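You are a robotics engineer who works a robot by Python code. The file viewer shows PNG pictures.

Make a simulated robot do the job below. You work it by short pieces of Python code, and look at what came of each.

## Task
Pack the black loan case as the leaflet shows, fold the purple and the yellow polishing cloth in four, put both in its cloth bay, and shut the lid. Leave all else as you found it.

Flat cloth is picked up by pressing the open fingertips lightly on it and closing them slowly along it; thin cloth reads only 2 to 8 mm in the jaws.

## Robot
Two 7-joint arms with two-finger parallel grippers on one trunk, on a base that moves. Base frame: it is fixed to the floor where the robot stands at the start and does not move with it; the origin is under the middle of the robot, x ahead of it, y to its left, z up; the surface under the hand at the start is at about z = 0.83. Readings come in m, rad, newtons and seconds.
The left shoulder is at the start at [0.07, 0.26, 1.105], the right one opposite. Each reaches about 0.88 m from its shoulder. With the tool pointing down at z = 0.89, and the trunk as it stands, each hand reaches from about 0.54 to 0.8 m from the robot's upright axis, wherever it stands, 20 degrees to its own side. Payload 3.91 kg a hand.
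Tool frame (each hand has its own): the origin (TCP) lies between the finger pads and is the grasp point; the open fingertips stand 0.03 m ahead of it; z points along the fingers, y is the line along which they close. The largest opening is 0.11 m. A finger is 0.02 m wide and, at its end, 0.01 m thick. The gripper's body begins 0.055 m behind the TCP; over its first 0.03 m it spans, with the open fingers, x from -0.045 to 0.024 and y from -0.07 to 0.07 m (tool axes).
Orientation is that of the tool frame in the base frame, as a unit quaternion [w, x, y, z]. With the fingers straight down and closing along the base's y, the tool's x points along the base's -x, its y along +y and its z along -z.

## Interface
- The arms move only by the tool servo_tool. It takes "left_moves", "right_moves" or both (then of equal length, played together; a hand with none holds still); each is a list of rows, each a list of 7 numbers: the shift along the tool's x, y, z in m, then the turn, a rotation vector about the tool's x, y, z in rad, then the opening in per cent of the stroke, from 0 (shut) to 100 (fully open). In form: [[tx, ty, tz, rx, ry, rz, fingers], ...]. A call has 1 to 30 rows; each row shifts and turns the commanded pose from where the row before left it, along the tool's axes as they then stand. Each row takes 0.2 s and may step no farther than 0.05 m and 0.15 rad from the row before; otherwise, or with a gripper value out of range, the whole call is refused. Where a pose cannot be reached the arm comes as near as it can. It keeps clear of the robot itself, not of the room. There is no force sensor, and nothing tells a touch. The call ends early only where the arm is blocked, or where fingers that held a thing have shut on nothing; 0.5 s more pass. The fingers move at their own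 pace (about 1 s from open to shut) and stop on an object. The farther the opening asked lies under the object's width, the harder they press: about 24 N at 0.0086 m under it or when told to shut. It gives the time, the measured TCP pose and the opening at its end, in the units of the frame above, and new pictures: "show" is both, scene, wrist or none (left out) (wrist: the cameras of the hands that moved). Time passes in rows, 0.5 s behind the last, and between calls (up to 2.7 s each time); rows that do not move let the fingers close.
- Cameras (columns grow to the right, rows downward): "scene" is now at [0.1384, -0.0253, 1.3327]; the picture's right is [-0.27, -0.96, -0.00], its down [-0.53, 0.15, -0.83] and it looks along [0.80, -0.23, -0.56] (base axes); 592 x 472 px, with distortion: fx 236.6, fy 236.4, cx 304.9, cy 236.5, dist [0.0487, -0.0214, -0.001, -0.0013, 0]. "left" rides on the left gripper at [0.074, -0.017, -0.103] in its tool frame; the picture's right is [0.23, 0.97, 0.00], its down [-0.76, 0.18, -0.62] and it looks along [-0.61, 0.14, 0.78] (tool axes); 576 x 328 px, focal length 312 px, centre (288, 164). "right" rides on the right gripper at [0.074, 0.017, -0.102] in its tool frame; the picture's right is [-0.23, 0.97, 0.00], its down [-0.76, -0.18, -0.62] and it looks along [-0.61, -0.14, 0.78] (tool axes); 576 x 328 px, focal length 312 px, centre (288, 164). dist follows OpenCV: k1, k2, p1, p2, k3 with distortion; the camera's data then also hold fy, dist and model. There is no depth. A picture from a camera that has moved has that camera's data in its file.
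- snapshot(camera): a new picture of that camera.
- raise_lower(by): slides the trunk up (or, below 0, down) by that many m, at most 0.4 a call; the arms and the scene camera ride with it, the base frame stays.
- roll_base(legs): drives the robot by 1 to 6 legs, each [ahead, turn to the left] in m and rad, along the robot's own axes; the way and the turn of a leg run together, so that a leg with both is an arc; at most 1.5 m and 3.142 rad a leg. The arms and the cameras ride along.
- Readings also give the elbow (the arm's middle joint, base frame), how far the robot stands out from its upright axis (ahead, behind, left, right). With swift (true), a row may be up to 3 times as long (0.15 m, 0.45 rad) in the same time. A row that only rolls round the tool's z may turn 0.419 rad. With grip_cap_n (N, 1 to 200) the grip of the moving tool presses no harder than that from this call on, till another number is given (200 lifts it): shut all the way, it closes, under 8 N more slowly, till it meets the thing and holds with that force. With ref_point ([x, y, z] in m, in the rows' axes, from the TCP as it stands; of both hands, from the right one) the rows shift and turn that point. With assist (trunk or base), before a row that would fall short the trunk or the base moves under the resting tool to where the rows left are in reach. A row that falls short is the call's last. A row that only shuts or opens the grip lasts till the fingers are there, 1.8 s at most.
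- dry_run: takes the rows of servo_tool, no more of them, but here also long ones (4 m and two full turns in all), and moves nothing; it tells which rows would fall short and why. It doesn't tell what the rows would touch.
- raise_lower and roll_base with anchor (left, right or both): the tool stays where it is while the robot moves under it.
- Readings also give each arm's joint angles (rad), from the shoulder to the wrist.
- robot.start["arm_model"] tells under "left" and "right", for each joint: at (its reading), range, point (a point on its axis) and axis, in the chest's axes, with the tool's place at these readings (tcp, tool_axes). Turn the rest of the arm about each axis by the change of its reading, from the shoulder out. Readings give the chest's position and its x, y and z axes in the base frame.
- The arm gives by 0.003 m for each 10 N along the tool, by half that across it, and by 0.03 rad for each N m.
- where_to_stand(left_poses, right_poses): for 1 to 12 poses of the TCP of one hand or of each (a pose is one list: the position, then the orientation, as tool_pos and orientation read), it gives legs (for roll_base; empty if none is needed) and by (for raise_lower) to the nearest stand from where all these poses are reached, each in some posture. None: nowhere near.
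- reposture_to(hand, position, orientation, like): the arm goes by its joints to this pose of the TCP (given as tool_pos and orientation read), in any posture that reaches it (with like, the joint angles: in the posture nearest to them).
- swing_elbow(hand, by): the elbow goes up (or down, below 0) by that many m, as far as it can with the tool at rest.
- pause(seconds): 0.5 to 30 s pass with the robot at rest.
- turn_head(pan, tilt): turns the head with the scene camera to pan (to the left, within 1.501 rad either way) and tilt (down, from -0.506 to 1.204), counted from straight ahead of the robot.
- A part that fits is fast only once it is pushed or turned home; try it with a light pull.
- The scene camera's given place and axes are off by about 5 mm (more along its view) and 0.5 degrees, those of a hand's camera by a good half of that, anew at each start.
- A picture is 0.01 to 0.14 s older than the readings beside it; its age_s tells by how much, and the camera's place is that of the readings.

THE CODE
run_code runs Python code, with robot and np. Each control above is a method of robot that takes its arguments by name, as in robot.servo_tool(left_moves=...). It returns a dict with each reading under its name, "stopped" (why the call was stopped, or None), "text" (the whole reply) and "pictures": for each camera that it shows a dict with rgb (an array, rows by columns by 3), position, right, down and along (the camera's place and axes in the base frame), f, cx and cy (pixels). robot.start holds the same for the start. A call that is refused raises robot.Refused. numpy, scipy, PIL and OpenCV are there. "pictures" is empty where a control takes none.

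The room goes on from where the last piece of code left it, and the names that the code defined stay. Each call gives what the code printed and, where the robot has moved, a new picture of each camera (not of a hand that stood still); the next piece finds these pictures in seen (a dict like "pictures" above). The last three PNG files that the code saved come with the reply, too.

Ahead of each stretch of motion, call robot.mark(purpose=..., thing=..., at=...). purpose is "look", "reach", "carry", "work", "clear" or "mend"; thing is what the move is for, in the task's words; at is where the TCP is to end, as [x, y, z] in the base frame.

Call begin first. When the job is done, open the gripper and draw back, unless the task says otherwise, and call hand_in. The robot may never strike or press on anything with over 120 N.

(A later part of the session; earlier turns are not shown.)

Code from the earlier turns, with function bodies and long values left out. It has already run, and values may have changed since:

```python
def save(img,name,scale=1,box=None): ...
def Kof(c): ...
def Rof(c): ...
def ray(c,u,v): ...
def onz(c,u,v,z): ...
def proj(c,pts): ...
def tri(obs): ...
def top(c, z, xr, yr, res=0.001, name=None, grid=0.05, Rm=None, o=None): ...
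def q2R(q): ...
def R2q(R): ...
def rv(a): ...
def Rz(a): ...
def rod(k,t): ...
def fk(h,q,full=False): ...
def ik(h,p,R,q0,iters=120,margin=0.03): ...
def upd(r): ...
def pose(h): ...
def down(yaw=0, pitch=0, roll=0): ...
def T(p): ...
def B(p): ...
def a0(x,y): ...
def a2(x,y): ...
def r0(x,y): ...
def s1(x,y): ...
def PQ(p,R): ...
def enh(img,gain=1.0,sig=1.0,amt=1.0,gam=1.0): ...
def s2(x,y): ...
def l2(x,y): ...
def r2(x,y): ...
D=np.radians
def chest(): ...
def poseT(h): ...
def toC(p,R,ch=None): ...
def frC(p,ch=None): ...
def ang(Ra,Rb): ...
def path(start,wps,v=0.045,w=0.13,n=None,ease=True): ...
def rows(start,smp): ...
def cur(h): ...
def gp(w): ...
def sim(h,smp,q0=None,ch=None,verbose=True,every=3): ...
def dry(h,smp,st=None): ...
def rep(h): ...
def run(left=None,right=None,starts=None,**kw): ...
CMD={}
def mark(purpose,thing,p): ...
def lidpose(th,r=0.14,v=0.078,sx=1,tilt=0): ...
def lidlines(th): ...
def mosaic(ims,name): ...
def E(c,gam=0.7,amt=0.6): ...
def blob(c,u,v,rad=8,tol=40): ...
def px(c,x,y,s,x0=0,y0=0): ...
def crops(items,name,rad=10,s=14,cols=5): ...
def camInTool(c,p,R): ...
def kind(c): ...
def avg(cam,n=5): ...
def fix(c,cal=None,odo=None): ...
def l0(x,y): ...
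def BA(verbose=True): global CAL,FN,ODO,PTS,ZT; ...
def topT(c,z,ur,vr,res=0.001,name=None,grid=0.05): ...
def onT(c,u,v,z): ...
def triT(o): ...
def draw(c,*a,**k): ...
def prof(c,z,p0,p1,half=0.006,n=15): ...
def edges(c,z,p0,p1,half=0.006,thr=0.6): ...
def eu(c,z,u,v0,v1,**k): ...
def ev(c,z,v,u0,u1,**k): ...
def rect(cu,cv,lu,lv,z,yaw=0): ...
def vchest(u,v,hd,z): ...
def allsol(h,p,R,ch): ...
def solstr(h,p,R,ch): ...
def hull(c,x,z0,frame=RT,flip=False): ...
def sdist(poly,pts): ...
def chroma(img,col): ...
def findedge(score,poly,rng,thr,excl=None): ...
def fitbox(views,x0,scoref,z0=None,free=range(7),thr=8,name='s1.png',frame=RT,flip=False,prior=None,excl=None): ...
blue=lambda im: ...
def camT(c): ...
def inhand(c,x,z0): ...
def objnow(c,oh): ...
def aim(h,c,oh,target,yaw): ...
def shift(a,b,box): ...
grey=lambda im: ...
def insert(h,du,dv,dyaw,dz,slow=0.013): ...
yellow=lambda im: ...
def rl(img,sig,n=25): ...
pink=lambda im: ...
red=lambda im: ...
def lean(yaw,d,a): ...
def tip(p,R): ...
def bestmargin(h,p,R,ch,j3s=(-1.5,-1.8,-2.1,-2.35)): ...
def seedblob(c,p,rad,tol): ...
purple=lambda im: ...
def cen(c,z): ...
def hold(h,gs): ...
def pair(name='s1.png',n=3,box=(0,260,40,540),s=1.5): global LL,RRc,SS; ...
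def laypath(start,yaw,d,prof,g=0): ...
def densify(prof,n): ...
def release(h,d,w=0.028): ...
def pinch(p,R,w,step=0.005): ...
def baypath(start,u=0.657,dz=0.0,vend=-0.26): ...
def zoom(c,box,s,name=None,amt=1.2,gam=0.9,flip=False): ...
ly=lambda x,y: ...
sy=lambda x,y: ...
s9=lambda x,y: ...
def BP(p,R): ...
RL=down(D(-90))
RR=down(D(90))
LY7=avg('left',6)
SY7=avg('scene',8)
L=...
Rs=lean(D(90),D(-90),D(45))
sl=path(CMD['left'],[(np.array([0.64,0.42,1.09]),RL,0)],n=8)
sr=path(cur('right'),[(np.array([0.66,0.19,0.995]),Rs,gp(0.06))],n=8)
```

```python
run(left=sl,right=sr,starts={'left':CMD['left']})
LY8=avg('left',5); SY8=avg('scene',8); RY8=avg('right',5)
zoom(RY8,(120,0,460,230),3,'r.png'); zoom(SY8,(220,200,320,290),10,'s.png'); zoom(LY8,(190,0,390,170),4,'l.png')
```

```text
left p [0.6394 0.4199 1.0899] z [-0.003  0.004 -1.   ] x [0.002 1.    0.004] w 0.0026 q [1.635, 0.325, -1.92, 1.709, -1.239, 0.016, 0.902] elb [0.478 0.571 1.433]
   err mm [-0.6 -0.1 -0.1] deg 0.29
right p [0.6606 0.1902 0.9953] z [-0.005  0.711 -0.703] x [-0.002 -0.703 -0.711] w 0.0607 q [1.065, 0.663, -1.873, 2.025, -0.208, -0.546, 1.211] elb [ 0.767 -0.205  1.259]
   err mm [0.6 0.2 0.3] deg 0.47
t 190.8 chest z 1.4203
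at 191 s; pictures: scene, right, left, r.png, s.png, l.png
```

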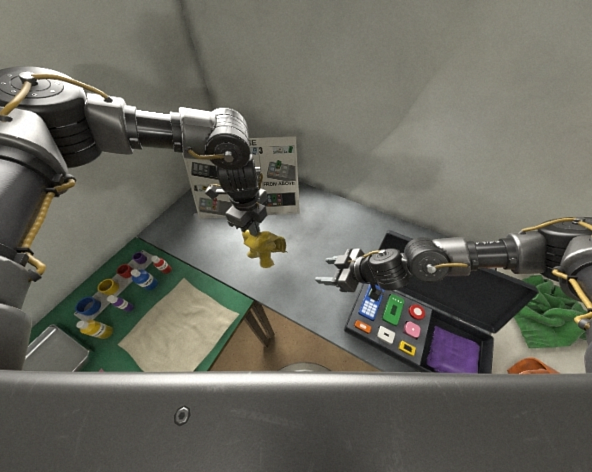

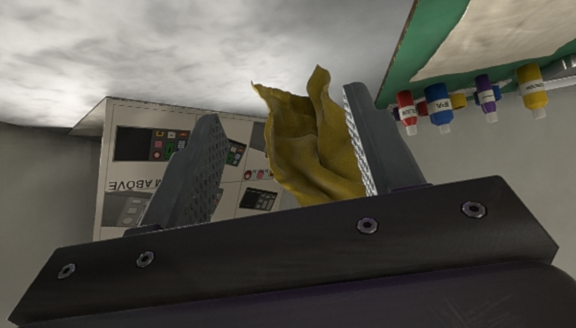

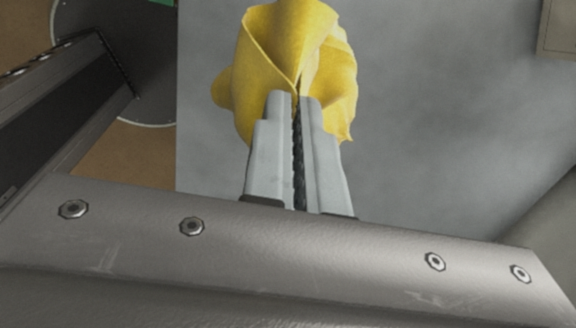

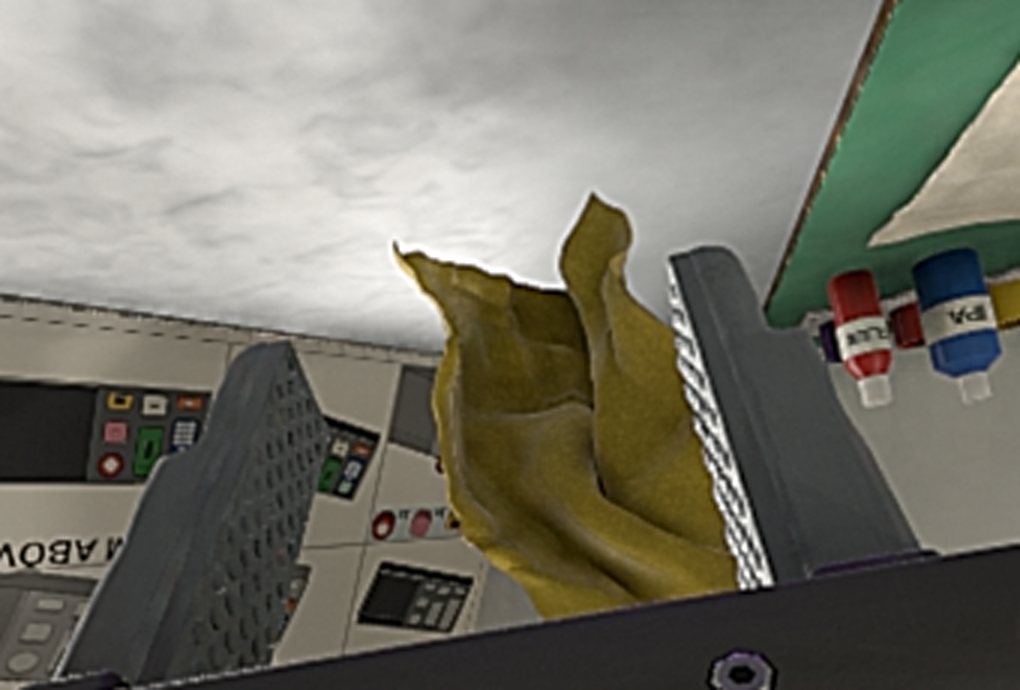

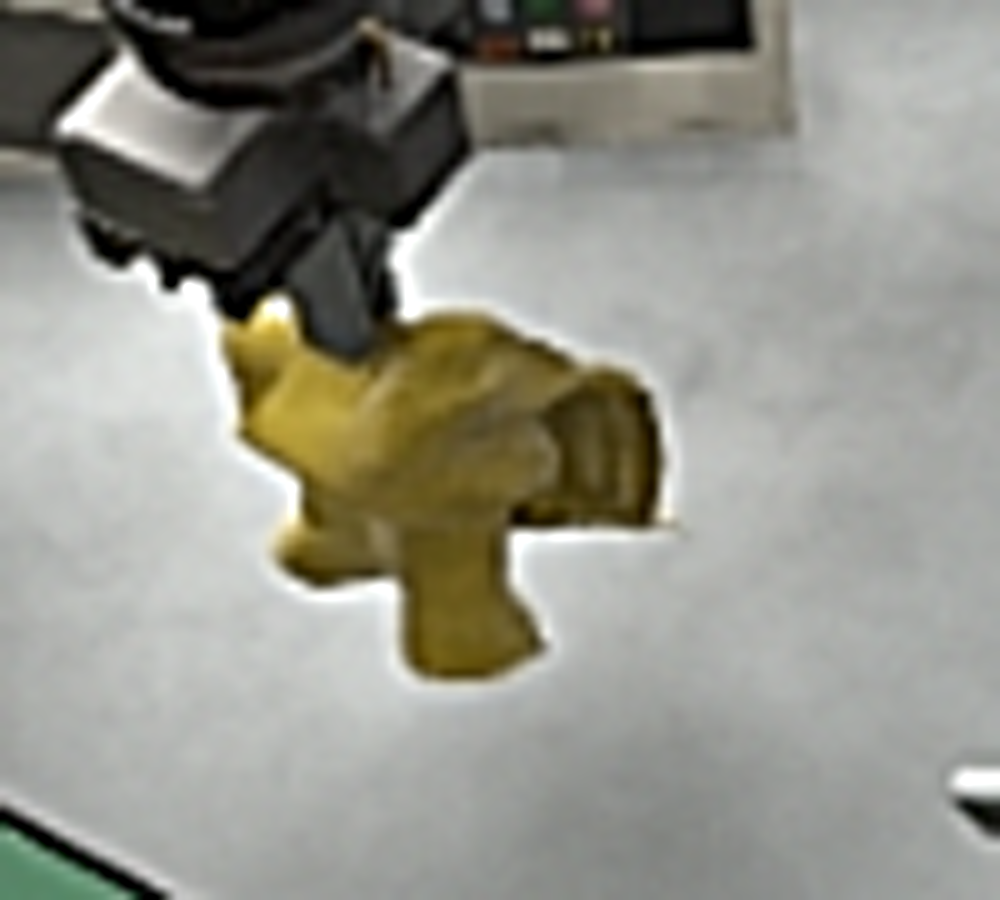

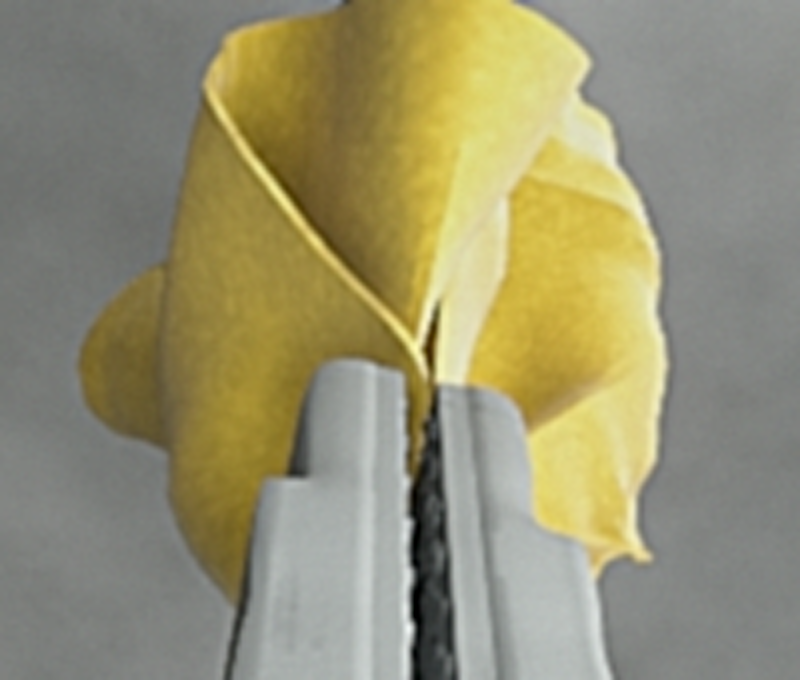

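```python
print('A',triT([px(RY8,395,243,3,120,0),px(SY8,680,525,10,220,200)]))
print('B',triT([px(RY8,594,192,3,120,0),px(SY8,545,648,10,220,200)]))
print('A3',triT([px(RY8,395,243,3,120,0),px(LY8,650,560,4,190,0)]))
zoom(RY8,(230,50,380,215),6,'r.png',gam=0.6,flip=True)
```

```text
A (array([0.7073, 0.3622, 0.8875]), [array([-0.9,  0.7]), array([-0.1,  0.3])])
B (array([0.6416, 0.3799, 0.8808]), [array([-4. ,  3.5]), array([-0.4,  1.5])])
A3 (array([0.7145, 0.3251, 0.9094]), [array([-16.3,  11. ]), array([-15.2,  -7. ])])
at 191 s; pictures: r.png
```

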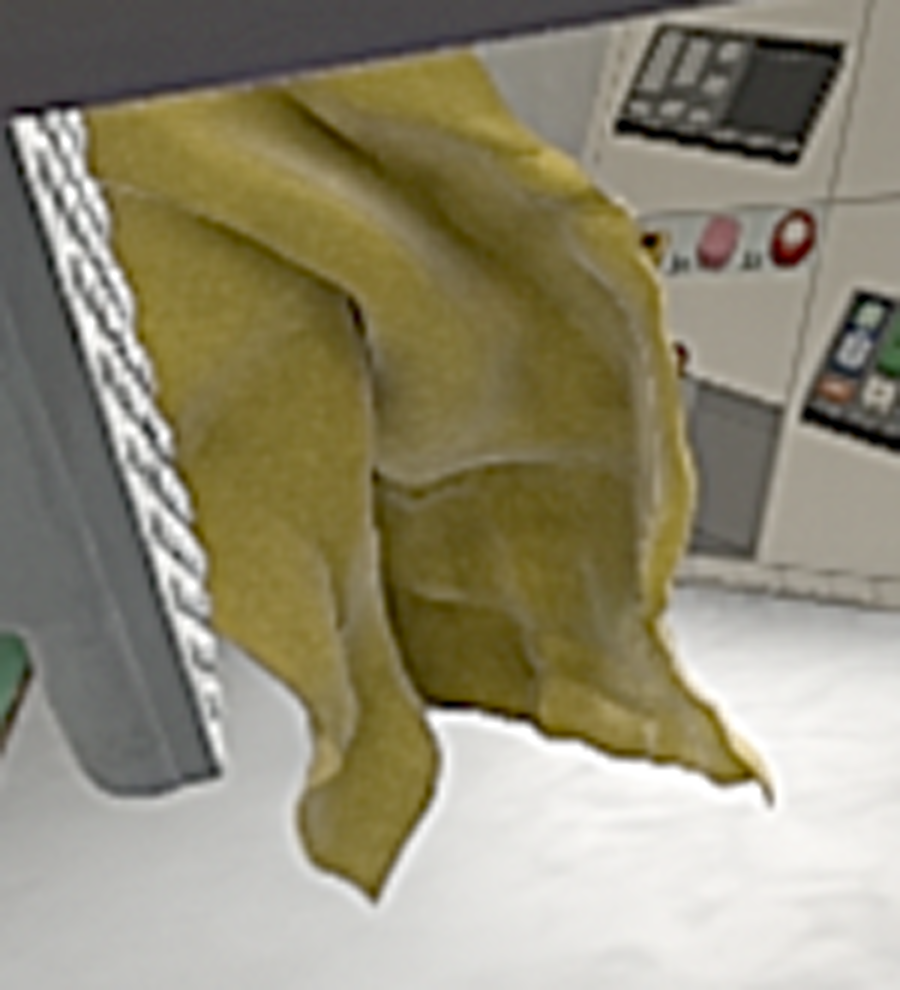

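```python
def xcurve(obs,c2,pts2,zs=np.arange(0.84,1.10,0.001)):
    # 3D point on ray of obs whose image in c2 is nearest the polyline pts2 (px)
    c,u,v=obs; o=camT(c); o=o[0] if isinstance(o,tuple) else o
    z0=o[2]-0.05
    p=onT(c,u,v,z0); d=(p-o)/np.linalg.norm(p-o)
    best=None
    Q=np.vstack([np.linspace(a,b,30) for a,b in zip(pts2[:-1],pts2[1:])])
    for t in np.arange(0.1,0.6,0.001):
        X=o+t*d; q=np.array(proj(c2,B(X))).ravel()[:2]
        e=np.min(np.linalg.norm(Q-q,axis=1))
        if best is None or e<best[0]: best=(e,X)
    return best
print(camT(RY8))
bot=[np.array([220+x/10,200+y/10]) for x,y in [(400,530),(520,527),(660,527),(680,525)]]
side=[np.array([220+x/10,200+y/10]) for x,y in [(680,525),(660,505),(665,440),(650,395),(620,368),(570,355),(480,312)]]
for x,y in [(700,778),(640,760),(540,722),(430,705)]:
    print('bottom',xcurve((RY8,380-x/6,215-y/6),SY8,bot))
for x,y in [(725,725),(668,630),(693,490),(660,265)]:
    print('side',xcurve((RY8,380-x/6,215-y/6),SY8,side))
```

```text
(array([0.6393, 0.0615, 1.0155]), array([[-0.9713,  0.1884,  0.1453],
       [ 0.1647,  0.0915,  0.9821],
       [ 0.1717,  0.9778, -0.1199]]))
bottom (0.09874721392299589, array([0.6968, 0.3734, 0.8903]))
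bottom (0.10384283997411951, array([0.6889, 0.3869, 0.8908]))
bottom (0.04512631135325019, array([0.6747, 0.4121, 0.8932]))
bottom (0.6244200311375913, array([0.6558, 0.4444, 0.8908]))
side (0.025057660867079102, array([0.6995, 0.3568, 0.9049]))
side (0.045988491376247935, array([0.6925, 0.3558, 0.9233]))
side (0.12993381441194962, array([0.701 , 0.358 , 0.9449]))
side (0.29567021925421566, array([0.7051, 0.3737, 0.9808]))
at 191 s; pictures: none, as the robot has not moved
```

```python
Rs=lean(D(112),D(-68),D(68))
sh=np.array([-0.04,0.0,0.075])
Aft=np.array([0.684,0.386,0.904])+sh    # fingertip goal
pg=tip(Aft,Rs); pre=pg-0.06*Rs[:,2]
print(pg,pre)
mark('reach','yellow polishing cloth',pg)
sl=path(CMD['left'],[(CMD['left'][0]+sh,RL,0)],n=7)
sr=path(cur('right'),[(pre,Rs,gp(0.05))],n=7)
print(dry('left',sl),dry('right',sr)); sim('right',sr)
if 'every row' in dry('left',sl) and 'every row' in dry('right',sr):
    run(left=sl,right=sr,starts={'left':CMD['left']})
    SY9=avg('scene',8); RY9=avg('right',5)
    zoom(RY9,(150,0,450,230),3.5,'r.png',gam=0.7); zoom(SY9,(220,200,330,290),9,'s.png')
```

```text
[0.6544 0.3602 0.9902] [0.6753 0.3086 1.0127]
every row is in reach every row is in reach
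0 [0.662 0.201 0.997] [ 1.06  0.65 -1.87  1.99 -0.18 -0.48  1.18] e0.000 elb [ 0.77 -0.2   1.26]
3 [0.669 0.26  1.006] [ 1.05  0.56 -1.83  1.77 -0.1  -0.12  1.04] e0.000 elb [ 0.77 -0.17  1.25]
6 [0.675 0.309 1.013] [ 1.04  0.45 -1.81  1.53 -0.05  0.2   0.97] e0.000 elb [ 0.76 -0.13  1.23]
left p [0.5998 0.4201 1.1654] z [-0.004  0.002 -1.   ] x [0.002 1.    0.002] w 0.0026 q [1.841, 0.396, -1.944, 1.962, -1.234, 0.133, 1.065] elb [0.45  0.586 1.505]
   err mm [-0.2  0.1  0.4] deg 0.26
right p [0.6746 0.3089 1.0126] z [-0.349  0.859 -0.375] x [ 0.142 -0.347 -0.927] w 0.0507 q [1.042, 0.445, -1.808, 1.534, -0.054, 0.201, 0.969] elb [ 0.761 -0.126  1.234]
   err mm [-0.7  0.3 -0.1] deg 0.12
t 192.9 chest z 1.4194
at 193 s; pictures: scene, right, left, r.png, s.png
```

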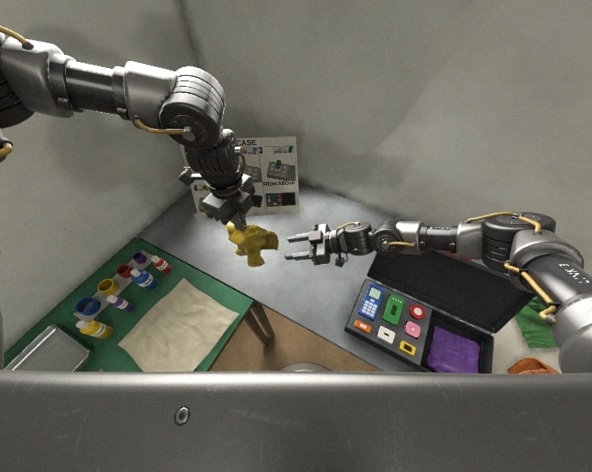

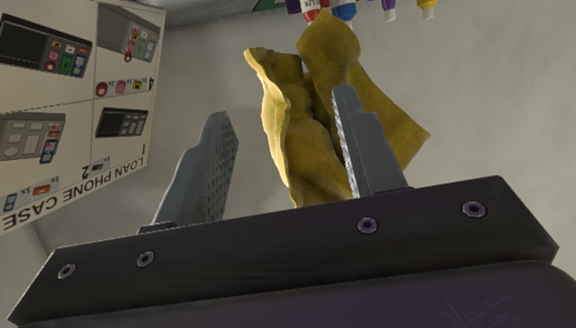

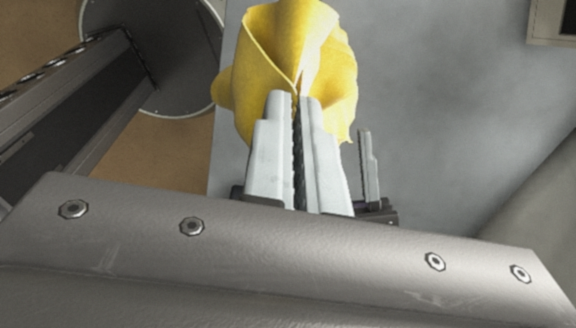

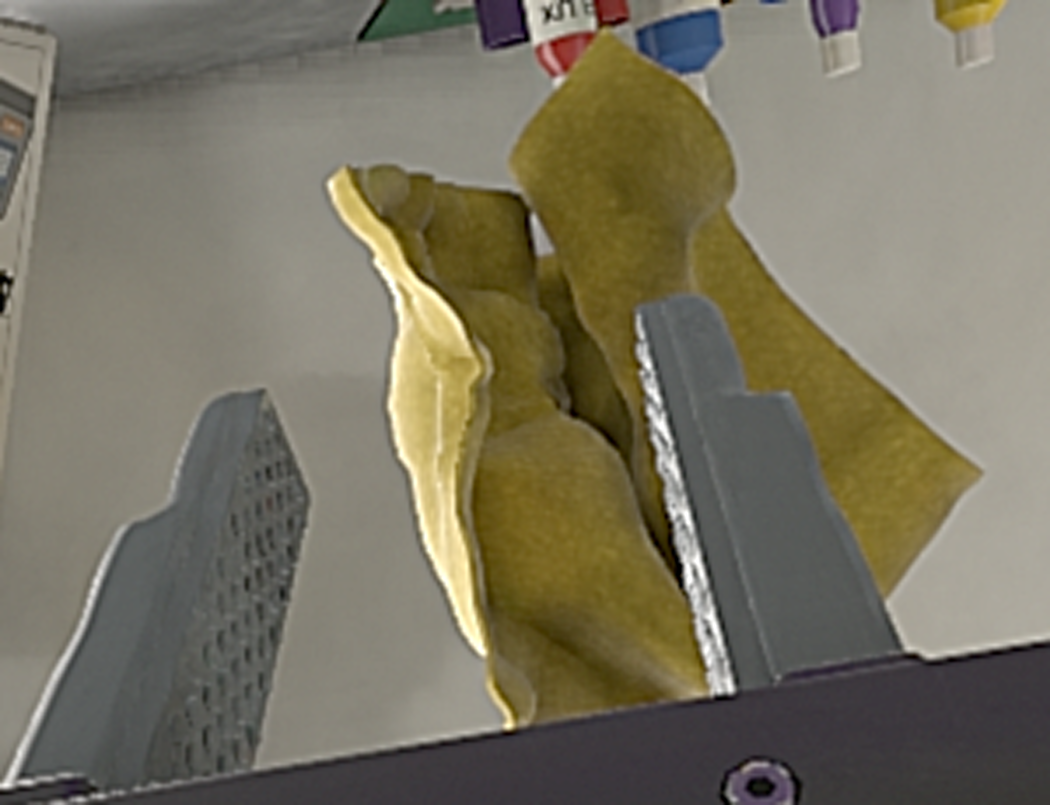

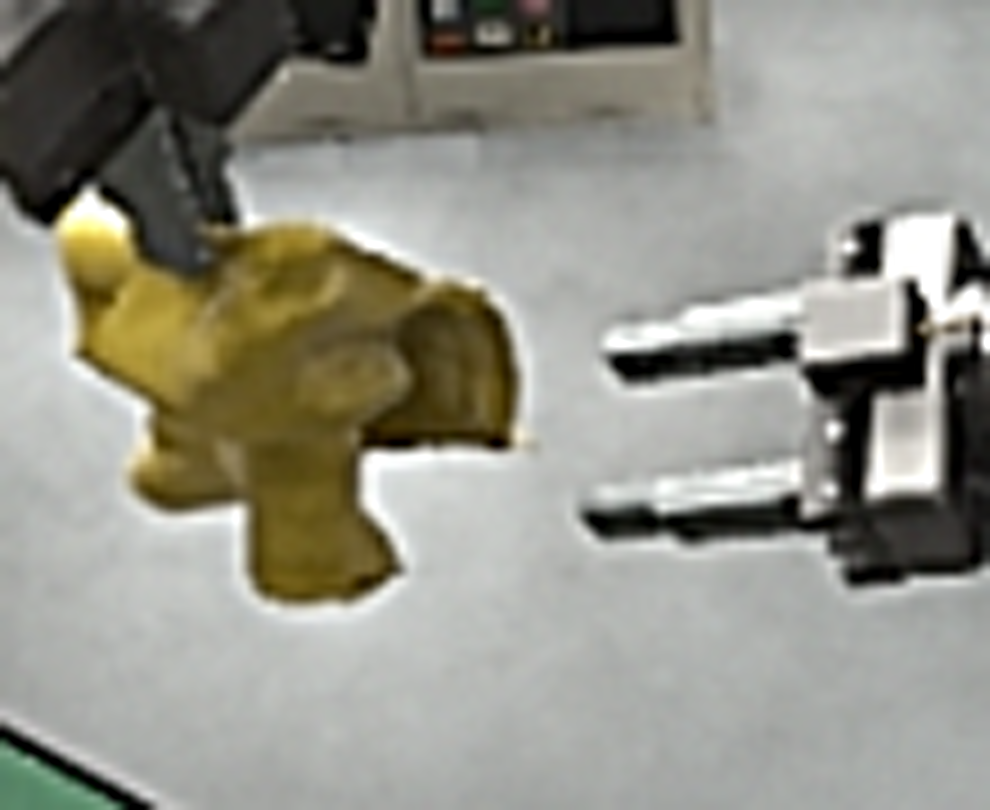

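```python
print('A',triT([px(RY9,335,180,3.5,150,0),px(SY9,535,443,9,220,200)]))
print('B',triT([px(RY9,604,32,3.5,150,0),px(SY9,405,570,9,220,200)]))
def fingerbox(p,R,w):
    L=[]
    for s in (-1,1):
        L.append([p+R@np.array([x,s*w/2,z]) for x,z in [(-.01,0),(-.01,.03),(.01,.03),(.01,0)]])
    return L
pts=np.array([[0.7073,0.3622,0.8875],[0.6968,0.3734,0.8903],[0.6889,0.3869,0.8908],[0.6747,0.4121,0.8932]])+sh
pts2=np.array([[0.7073,0.3622,0.8875],[0.6995,0.3568,0.9049],[0.6925,0.3558,0.9233],[0.701,0.358,0.9449]])+sh
draw(RY9,fingerbox(pg,Rs,0.04)+[list(pts),list(pts2)],'r.png',4,(170,0,420,200))
print((pts-pg)@Rs); print((pts2-pg)@Rs)
```

```text
A (array([0.6688, 0.3663, 0.964 ]), [array([-0.4,  0.3]), array([-0. ,  0.1])])
B (array([0.6104, 0.3861, 0.947 ]), [array([-1.2,  1.2]), array([0. , 0.3])])
[[ 0.0268 -0.0127  0.0076]
 [ 0.0189 -0.0071  0.0199]
 [ 0.0126 -0.0049  0.034 ]
 [-0.0004 -0.0012  0.0597]]
[[ 0.0268 -0.0127  0.0076]
 [ 0.0115 -0.0034 -0.0008]
 [-0.0062  0.0034 -0.0061]
 [-0.0258 -0.0053 -0.0153]]
at 193 s; pictures: r.png
```

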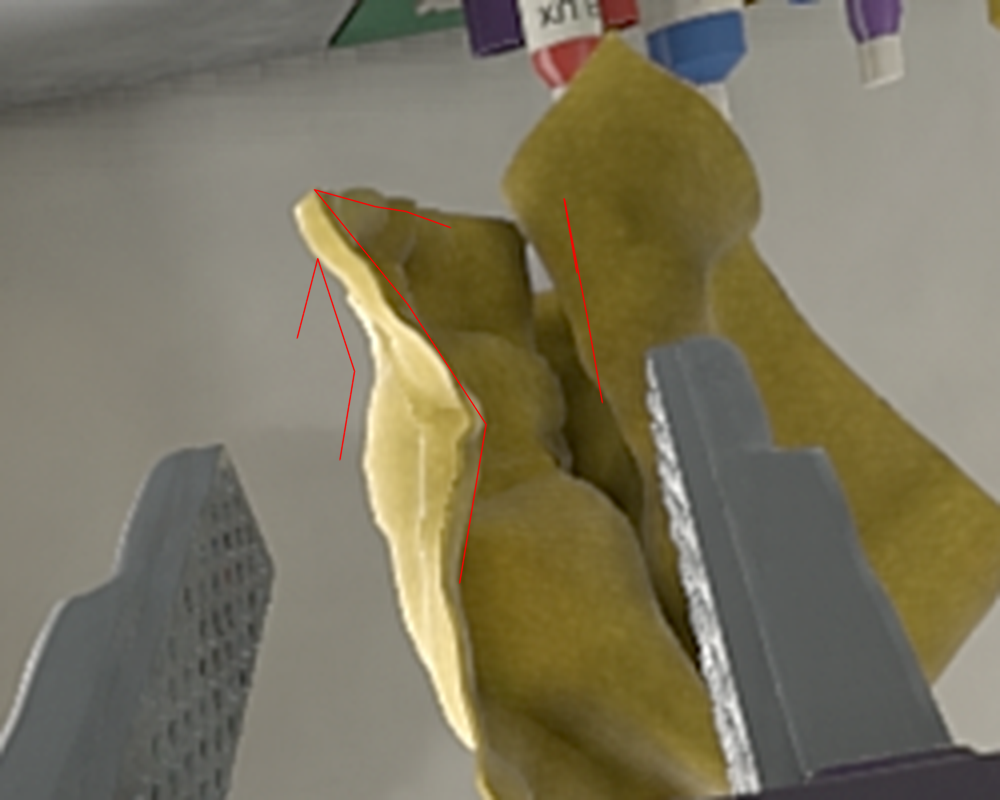

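```python
pg2=pg+Rs@np.array([0.006,-0.005,-0.002])
sr=path(CMD['right'],[(pg2-0.03*Rs[:,2],Rs,gp(0.042)),(pg2,Rs,gp(0.040))],v=0.02)
sr+=[(pg2,Rs,gp(w)) for w in (0.028,0.016,0.006,0,0,0)]
run(right=sr,starts={'right':CMD['right']})
RY10=avg('right',3); zoom(RY10,(150,0,450,230),3,'r.png',gam=0.7)
```

```text
right p [0.6603 0.3574 0.9855] z [-0.349  0.859 -0.376] x [ 0.138 -0.349 -0.927] w 0.0019 q [0.991, 0.297, -1.789, 1.353, -0.058, 0.227, 0.956] elb [ 0.74  -0.075  1.211]
   err mm [-0.3 -0.9  0.1] deg 0.20
t 198.0 chest z 1.4194
at 198 s; pictures: scene, right, r.png
```

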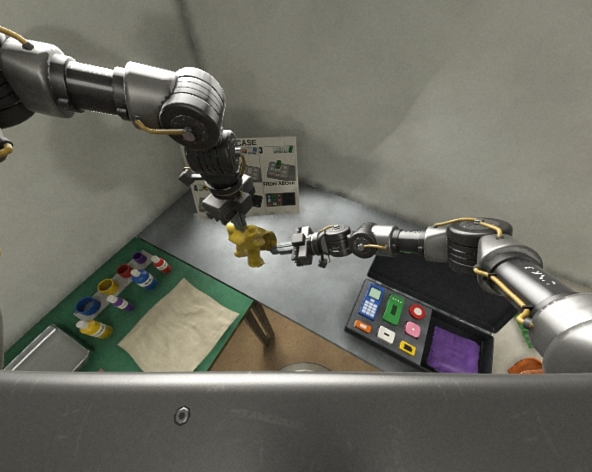

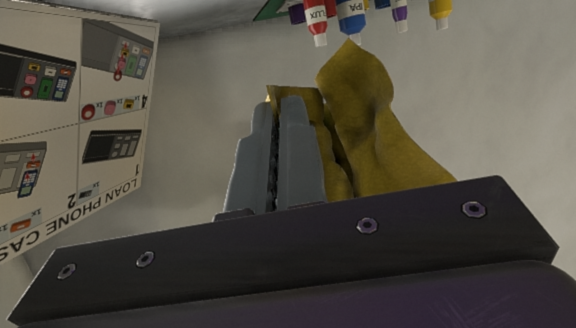

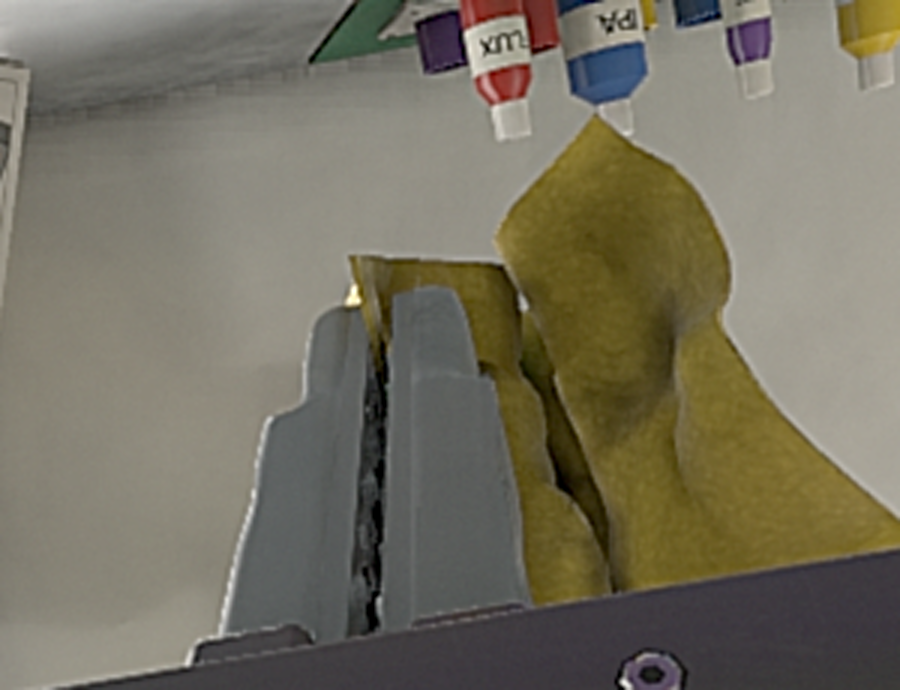

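```python
mark('work','yellow polishing cloth',[0.70,0.17,1.14])
sl=path(CMD['left'],[(np.array([0.70,0.368,1.14]),RL,0)],n=12)
sr=path(CMD['right'],[(np.array([0.70,0.168,1.14]),RR,0)],n=12)
print(dry('left',sl),dry('right',sr))
print([round(float(np.linalg.norm(a[0]+0.03*a[1][:,2]-b[0]-0.03*b[1][:,2])),3) for a,b in zip(sl,sr)])
if 'every row' in dry('left',sl) and 'every row' in dry('right',sr):
    run(left=sl,right=sr,starts=dict(CMD))
    pair(); zoom(avg('scene',6),(240,170,400,300),6,'s.png')
```

```text
every row is in reach every row is in reach
[0.166, 0.157, 0.15, 0.145, 0.144, 0.145, 0.149, 0.157, 0.167, 0.179, 0.193, 0.2]
left p [0.6987 0.3686 1.1393] z [-0.004  0.002 -1.   ] x [0.002 1.    0.002] w 0.0026 q [1.768, 0.113, -1.97, 1.524, -1.206, 0.213, 0.934] elb [0.52  0.504 1.48 ]
   err mm [-1.3  0.6 -0.7] deg 0.26
right p [0.699  0.1675 1.1407] z [ 0.002 -0.001 -1.   ] x [ 0.002 -1.     0.001] w 0.0019 q [1.789, 0.255, -1.934, 1.984, -1.208, 0.072, 2.176] elb [ 0.787 -0.035  1.488]
   err mm [-1.  -0.5  0.7] deg 0.17
t 201.4 chest z 1.4181
at 202 s; pictures: scene, right, left, s1.png, s.png
```

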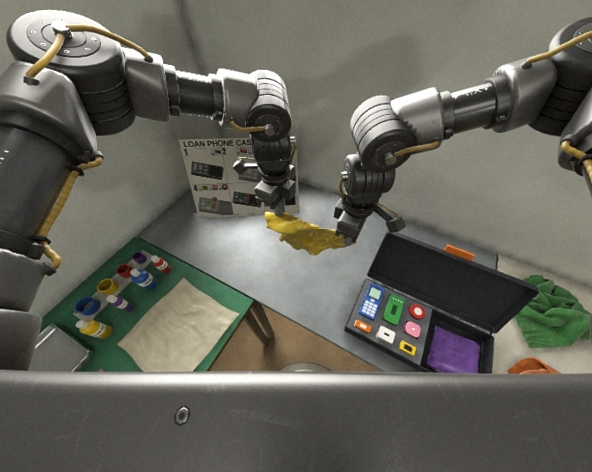

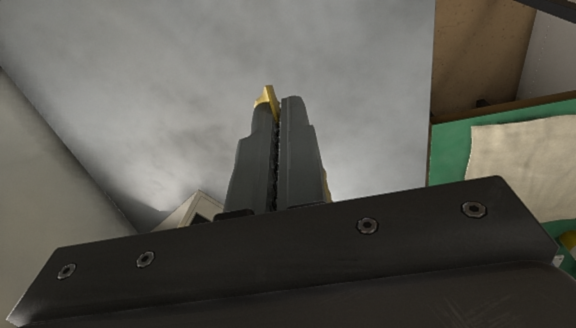

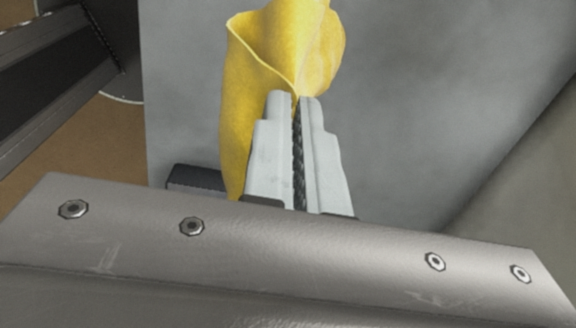

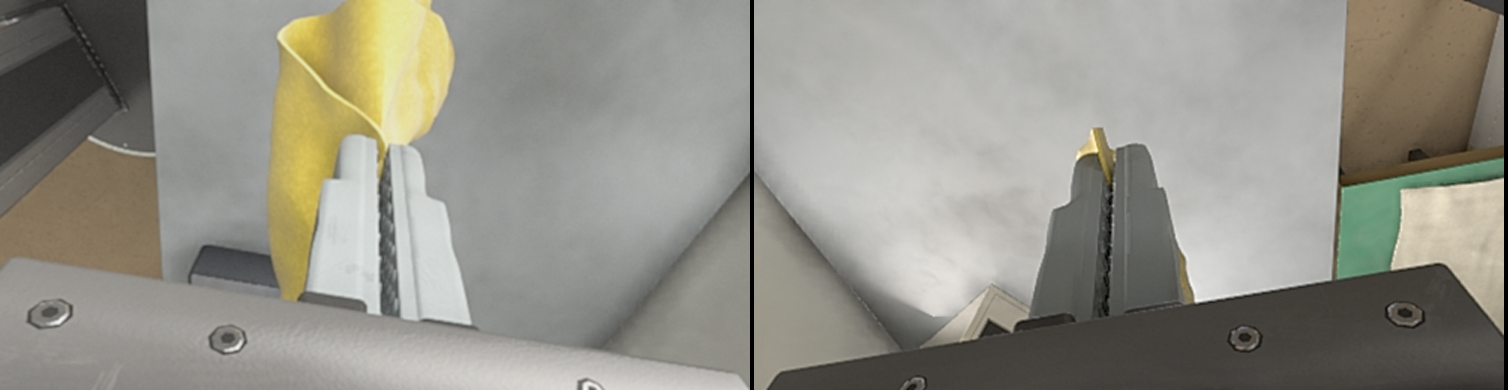

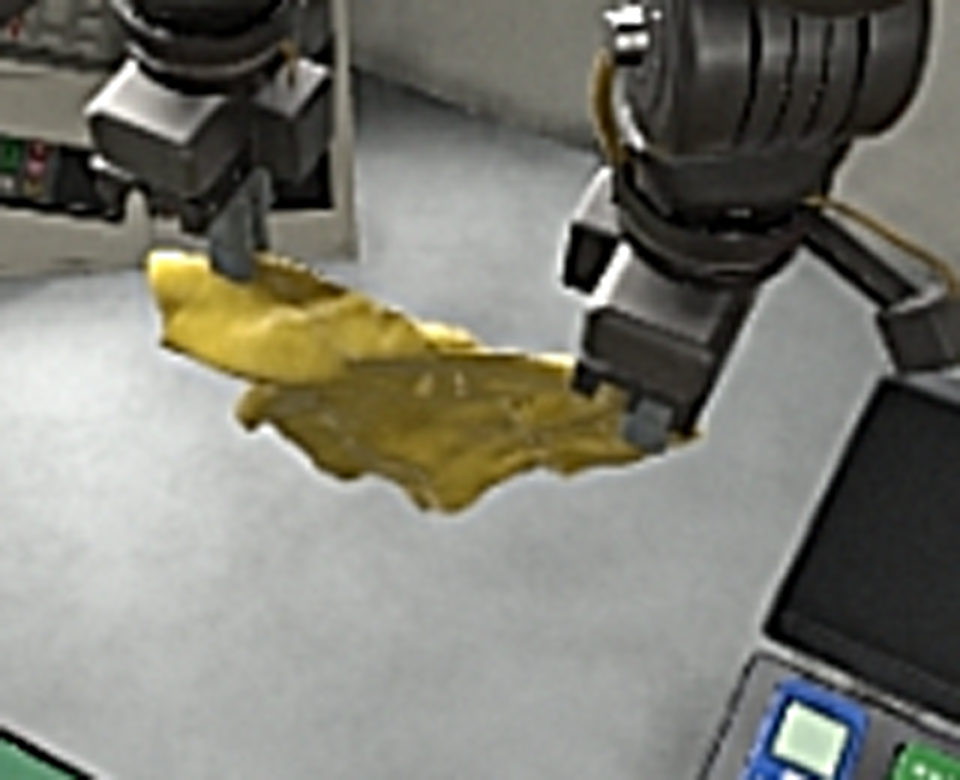

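```python
SY11=avg('scene',10); LY11=avg('left',5)
sq=[np.array([0.699,v,z]) for v,z in [(0.39,1.135),(0.148,1.135),(0.148,0.885),(0.39,0.885),(0.39,1.135)]]
draw(SY11,[sq],'s2.png',10,(255,195,365,275))
zoom(SY11,(255,195,365,265),10,'s.png',gam=0.7)
zoom(LY11,(190,0,390,210),4,'l.png')
```

```text
at 203 s; pictures: s2.png, s.png, l.png
```

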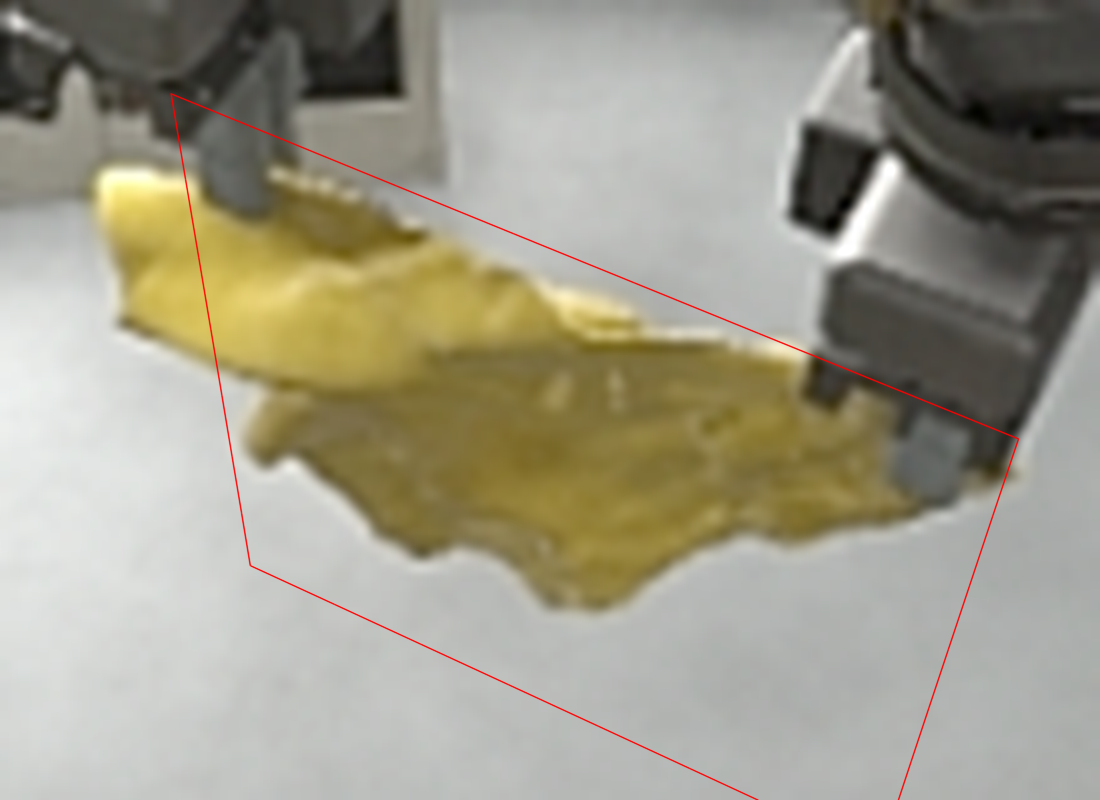

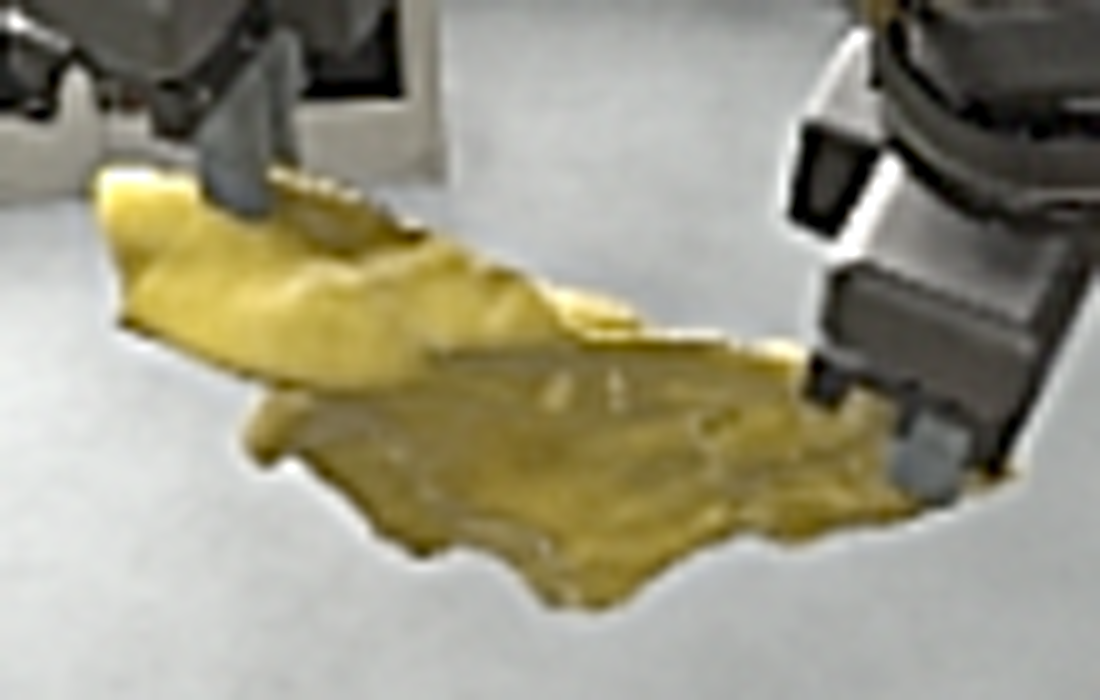

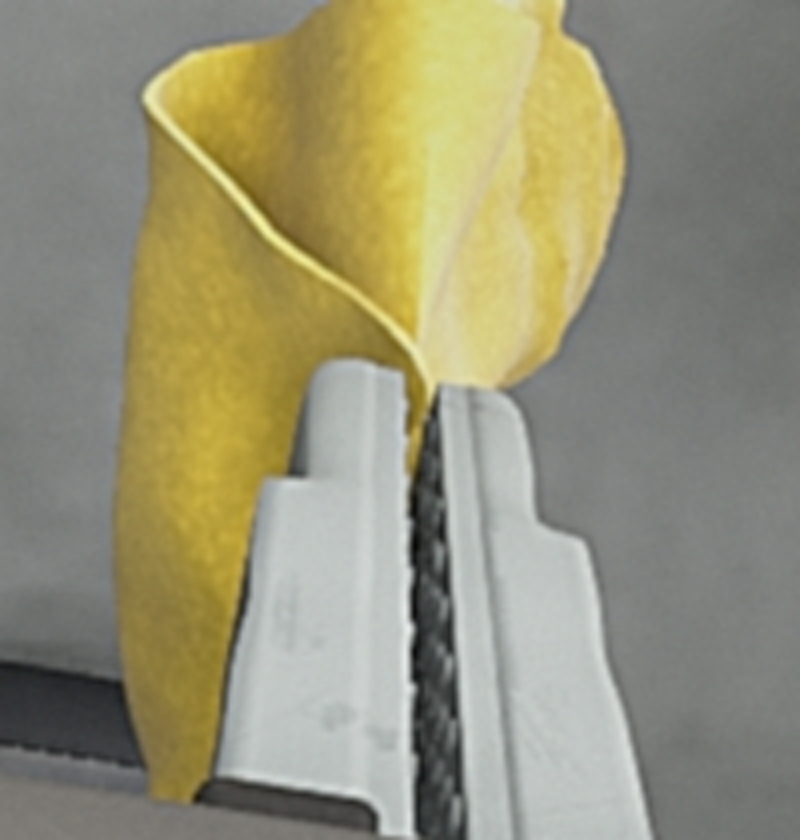

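```python
pr=np.array([0.68,0.19,1.205]); Rl=lean(D(-90),D(90),D(55))
pl=tip(pr+np.array([0,0.115,-0.03-0.165]),Rl)
mark('mend','yellow polishing cloth',pl)
sl=path(CMD['left'],[(np.array([0.69,0.375,1.09]),lean(D(-90),D(90),D(28)),0),(pl,Rl,0)],n=10)
sr=path(CMD['right'],[(pr,RR,0)],n=10)
print(pl,dry('left',sl),dry('right',sr)); sim('left',sl); sim('right',sr)
print([round(float(np.linalg.norm(a[0]+0.03*a[1][:,2]-b[0]-0.03*b[1][:,2])),3) for a,b in zip(sl,sr)])
if 'every row' in dry('left',sl) and 'every row' in dry('right',sr):
    sl+=[(pl,Rl,gp(w)) for w in (0.015,0.035,0.05,0.05)]
    run(left=sl,right=sr,starts=dict(CMD))
    LY12=avg('left',4); SY12=avg('scene',6); zoom(LY12,(100,0,480,250),3,'l.png',gam=0.7); zoom(SY12,(250,170,390,300),7,'s.png')
```

```text
[0.68   0.3296 1.0272] every row is in reach every row is in reach
0 [0.699 0.369 1.134] [ 1.75  0.15 -1.96  1.52 -1.17  0.23  0.91] e0.000 elb [0.51 0.52 1.47]
3 [0.692 0.373 1.101] [ 1.61  0.31 -1.91  1.48 -1.    0.35  0.75] e0.000 elb [0.48 0.57 1.42]
6 [0.686 0.355 1.062] [ 1.44  0.38 -1.85  1.37 -0.83  0.53  0.63] e0.000 elb [0.46 0.58 1.36]
9 [0.68  0.33  1.027] [ 1.27  0.36 -1.82  1.23 -0.71  0.73  0.54] e0.000 elb [0.45 0.57 1.3 ]
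0 [0.699 0.169 1.144] [ 1.79  0.25 -1.93  1.98 -1.21  0.08  2.18] e0.000 elb [ 0.79 -0.03  1.49]
3 [0.692 0.177 1.166] [ 1.83  0.23 -1.9   1.99 -1.23  0.13  2.21] e0.000 elb [ 0.78 -0.03  1.51]
6 [0.685 0.184 1.187] [ 1.87  0.22 -1.87  1.99 -1.24  0.18  2.23] e0.000 elb [ 0.78 -0.02  1.52]
9 [0.68  0.19  1.205] [ 1.91  0.2  -1.84  1.99 -1.25  0.22  2.25] e0.000 elb [ 0.77 -0.02  1.53]
[0.198, 0.196, 0.195, 0.196, 0.198, 0.194, 0.192, 0.194, 0.198, 0.201]
left p [0.6779 0.3306 1.0265] z [-0.003 -0.82  -0.572] x [ 0.001  0.572 -0.82 ] w 0.0496 q [1.267, 0.37, -1.803, 1.232, -0.73, 0.723, 0.52] elb [0.451 0.574 1.303]
   err mm [-2.1  1.  -0.7] deg 0.22
right p [0.6796 0.1887 1.2051] z [ 0.002 -0.001 -1.   ] x [ 0.002 -1.     0.001] w 0.0019 q [1.943, 0.194, -1.892, 2.002, -1.197, 0.229, 2.265] elb [ 0.766 -0.02   1.546]
   err mm [-0.4 -1.3  0.1] deg 0.17
t 206.9 chest z 1.4185
at 207 s; pictures: scene, right, left, l.png, s.png
```

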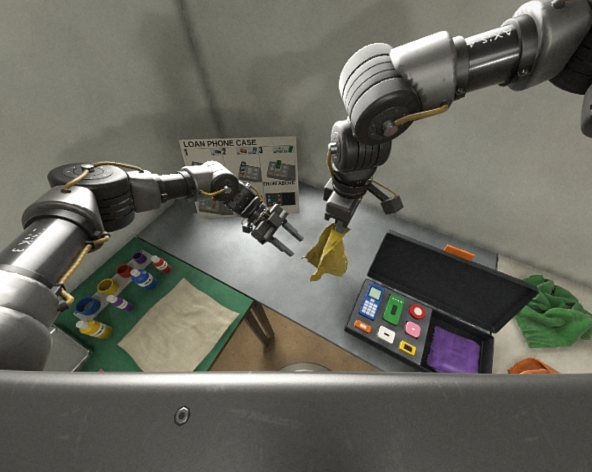

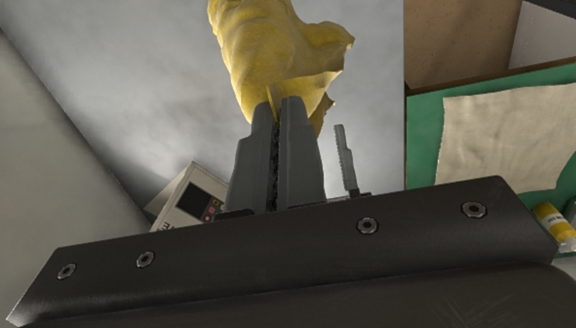

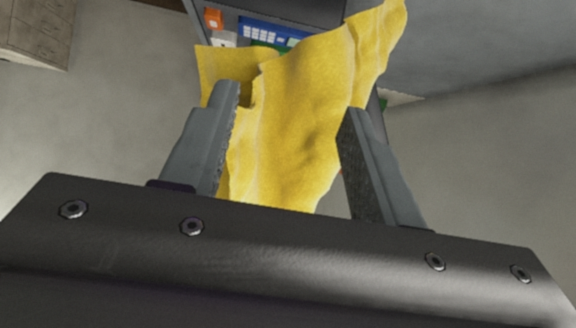

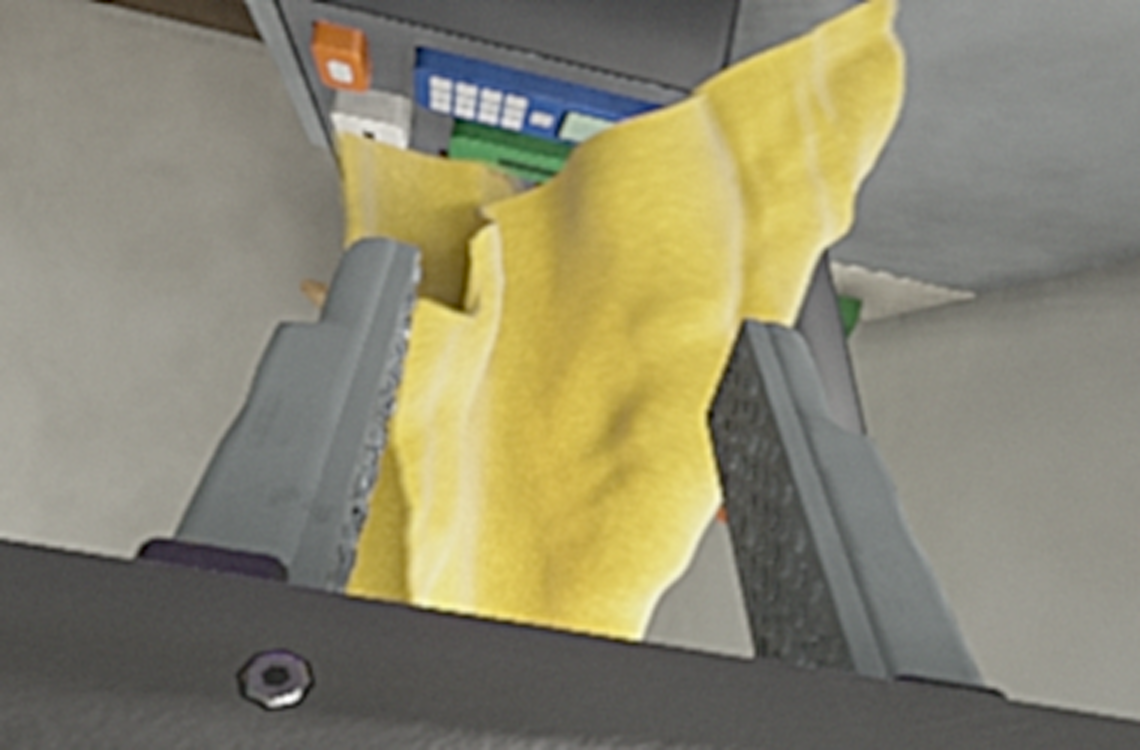

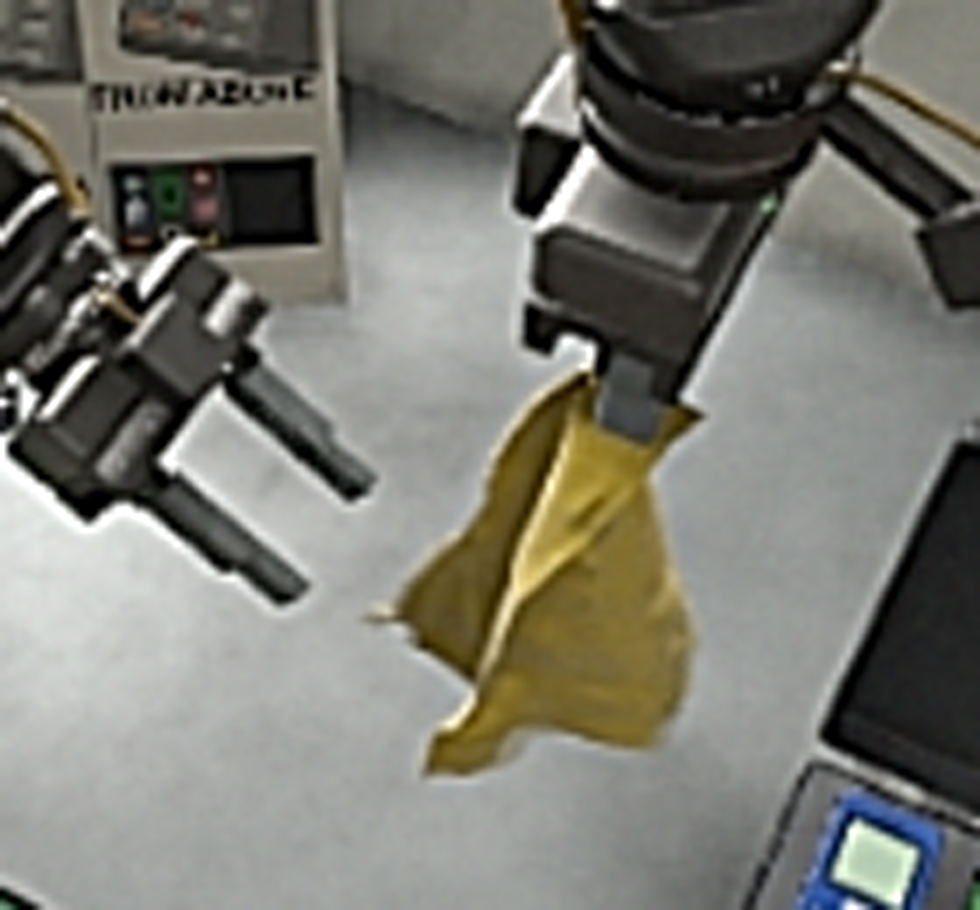

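```python
LY12=avg('left',6); SY12=avg('scene',8); RY12=avg('right',6)
zoom(LY12,(180,0,420,220),4.5,'l.png',gam=1.1); zoom(RY12,(200,0,380,160),6,'r.png'); 
print('C1',triT([px(LY12,483,208,3,100,0),px(SY12,365,617,7,250,170)]))
print('C2',triT([px(LY12,342,132,3,100,0),px(SY12,425,772,7,250,170)]))
print('C1r',triT([(RY12,336,103),px(SY12,365,617,7,250,170)]))
print('C2r',triT([(RY12,354,38),px(SY12,425,772,7,250,170)]))
zoom(SY12,(290,215,360,290),12,'s.png',gam=0.7)
```

```text
C1 (array([0.6613, 0.2801, 0.9874]), [array([0.9, 0.7]), array([-0.1,  0.2])])
C2 (array([0.6227, 0.2285, 0.9642]), [array([-4.5, -3.1]), array([ 0.7, -0.9])])
C1r (array([0.6457, 0.2713, 1.0212]), [array([ 0. , -0.1]), array([-0., -0.])])
C2r (array([0.6149, 0.227 , 0.9742]), [array([-0. ,  0.3]), array([0.1, 0.1])])
at 210 s; pictures: l.png, r.png, s.png
```

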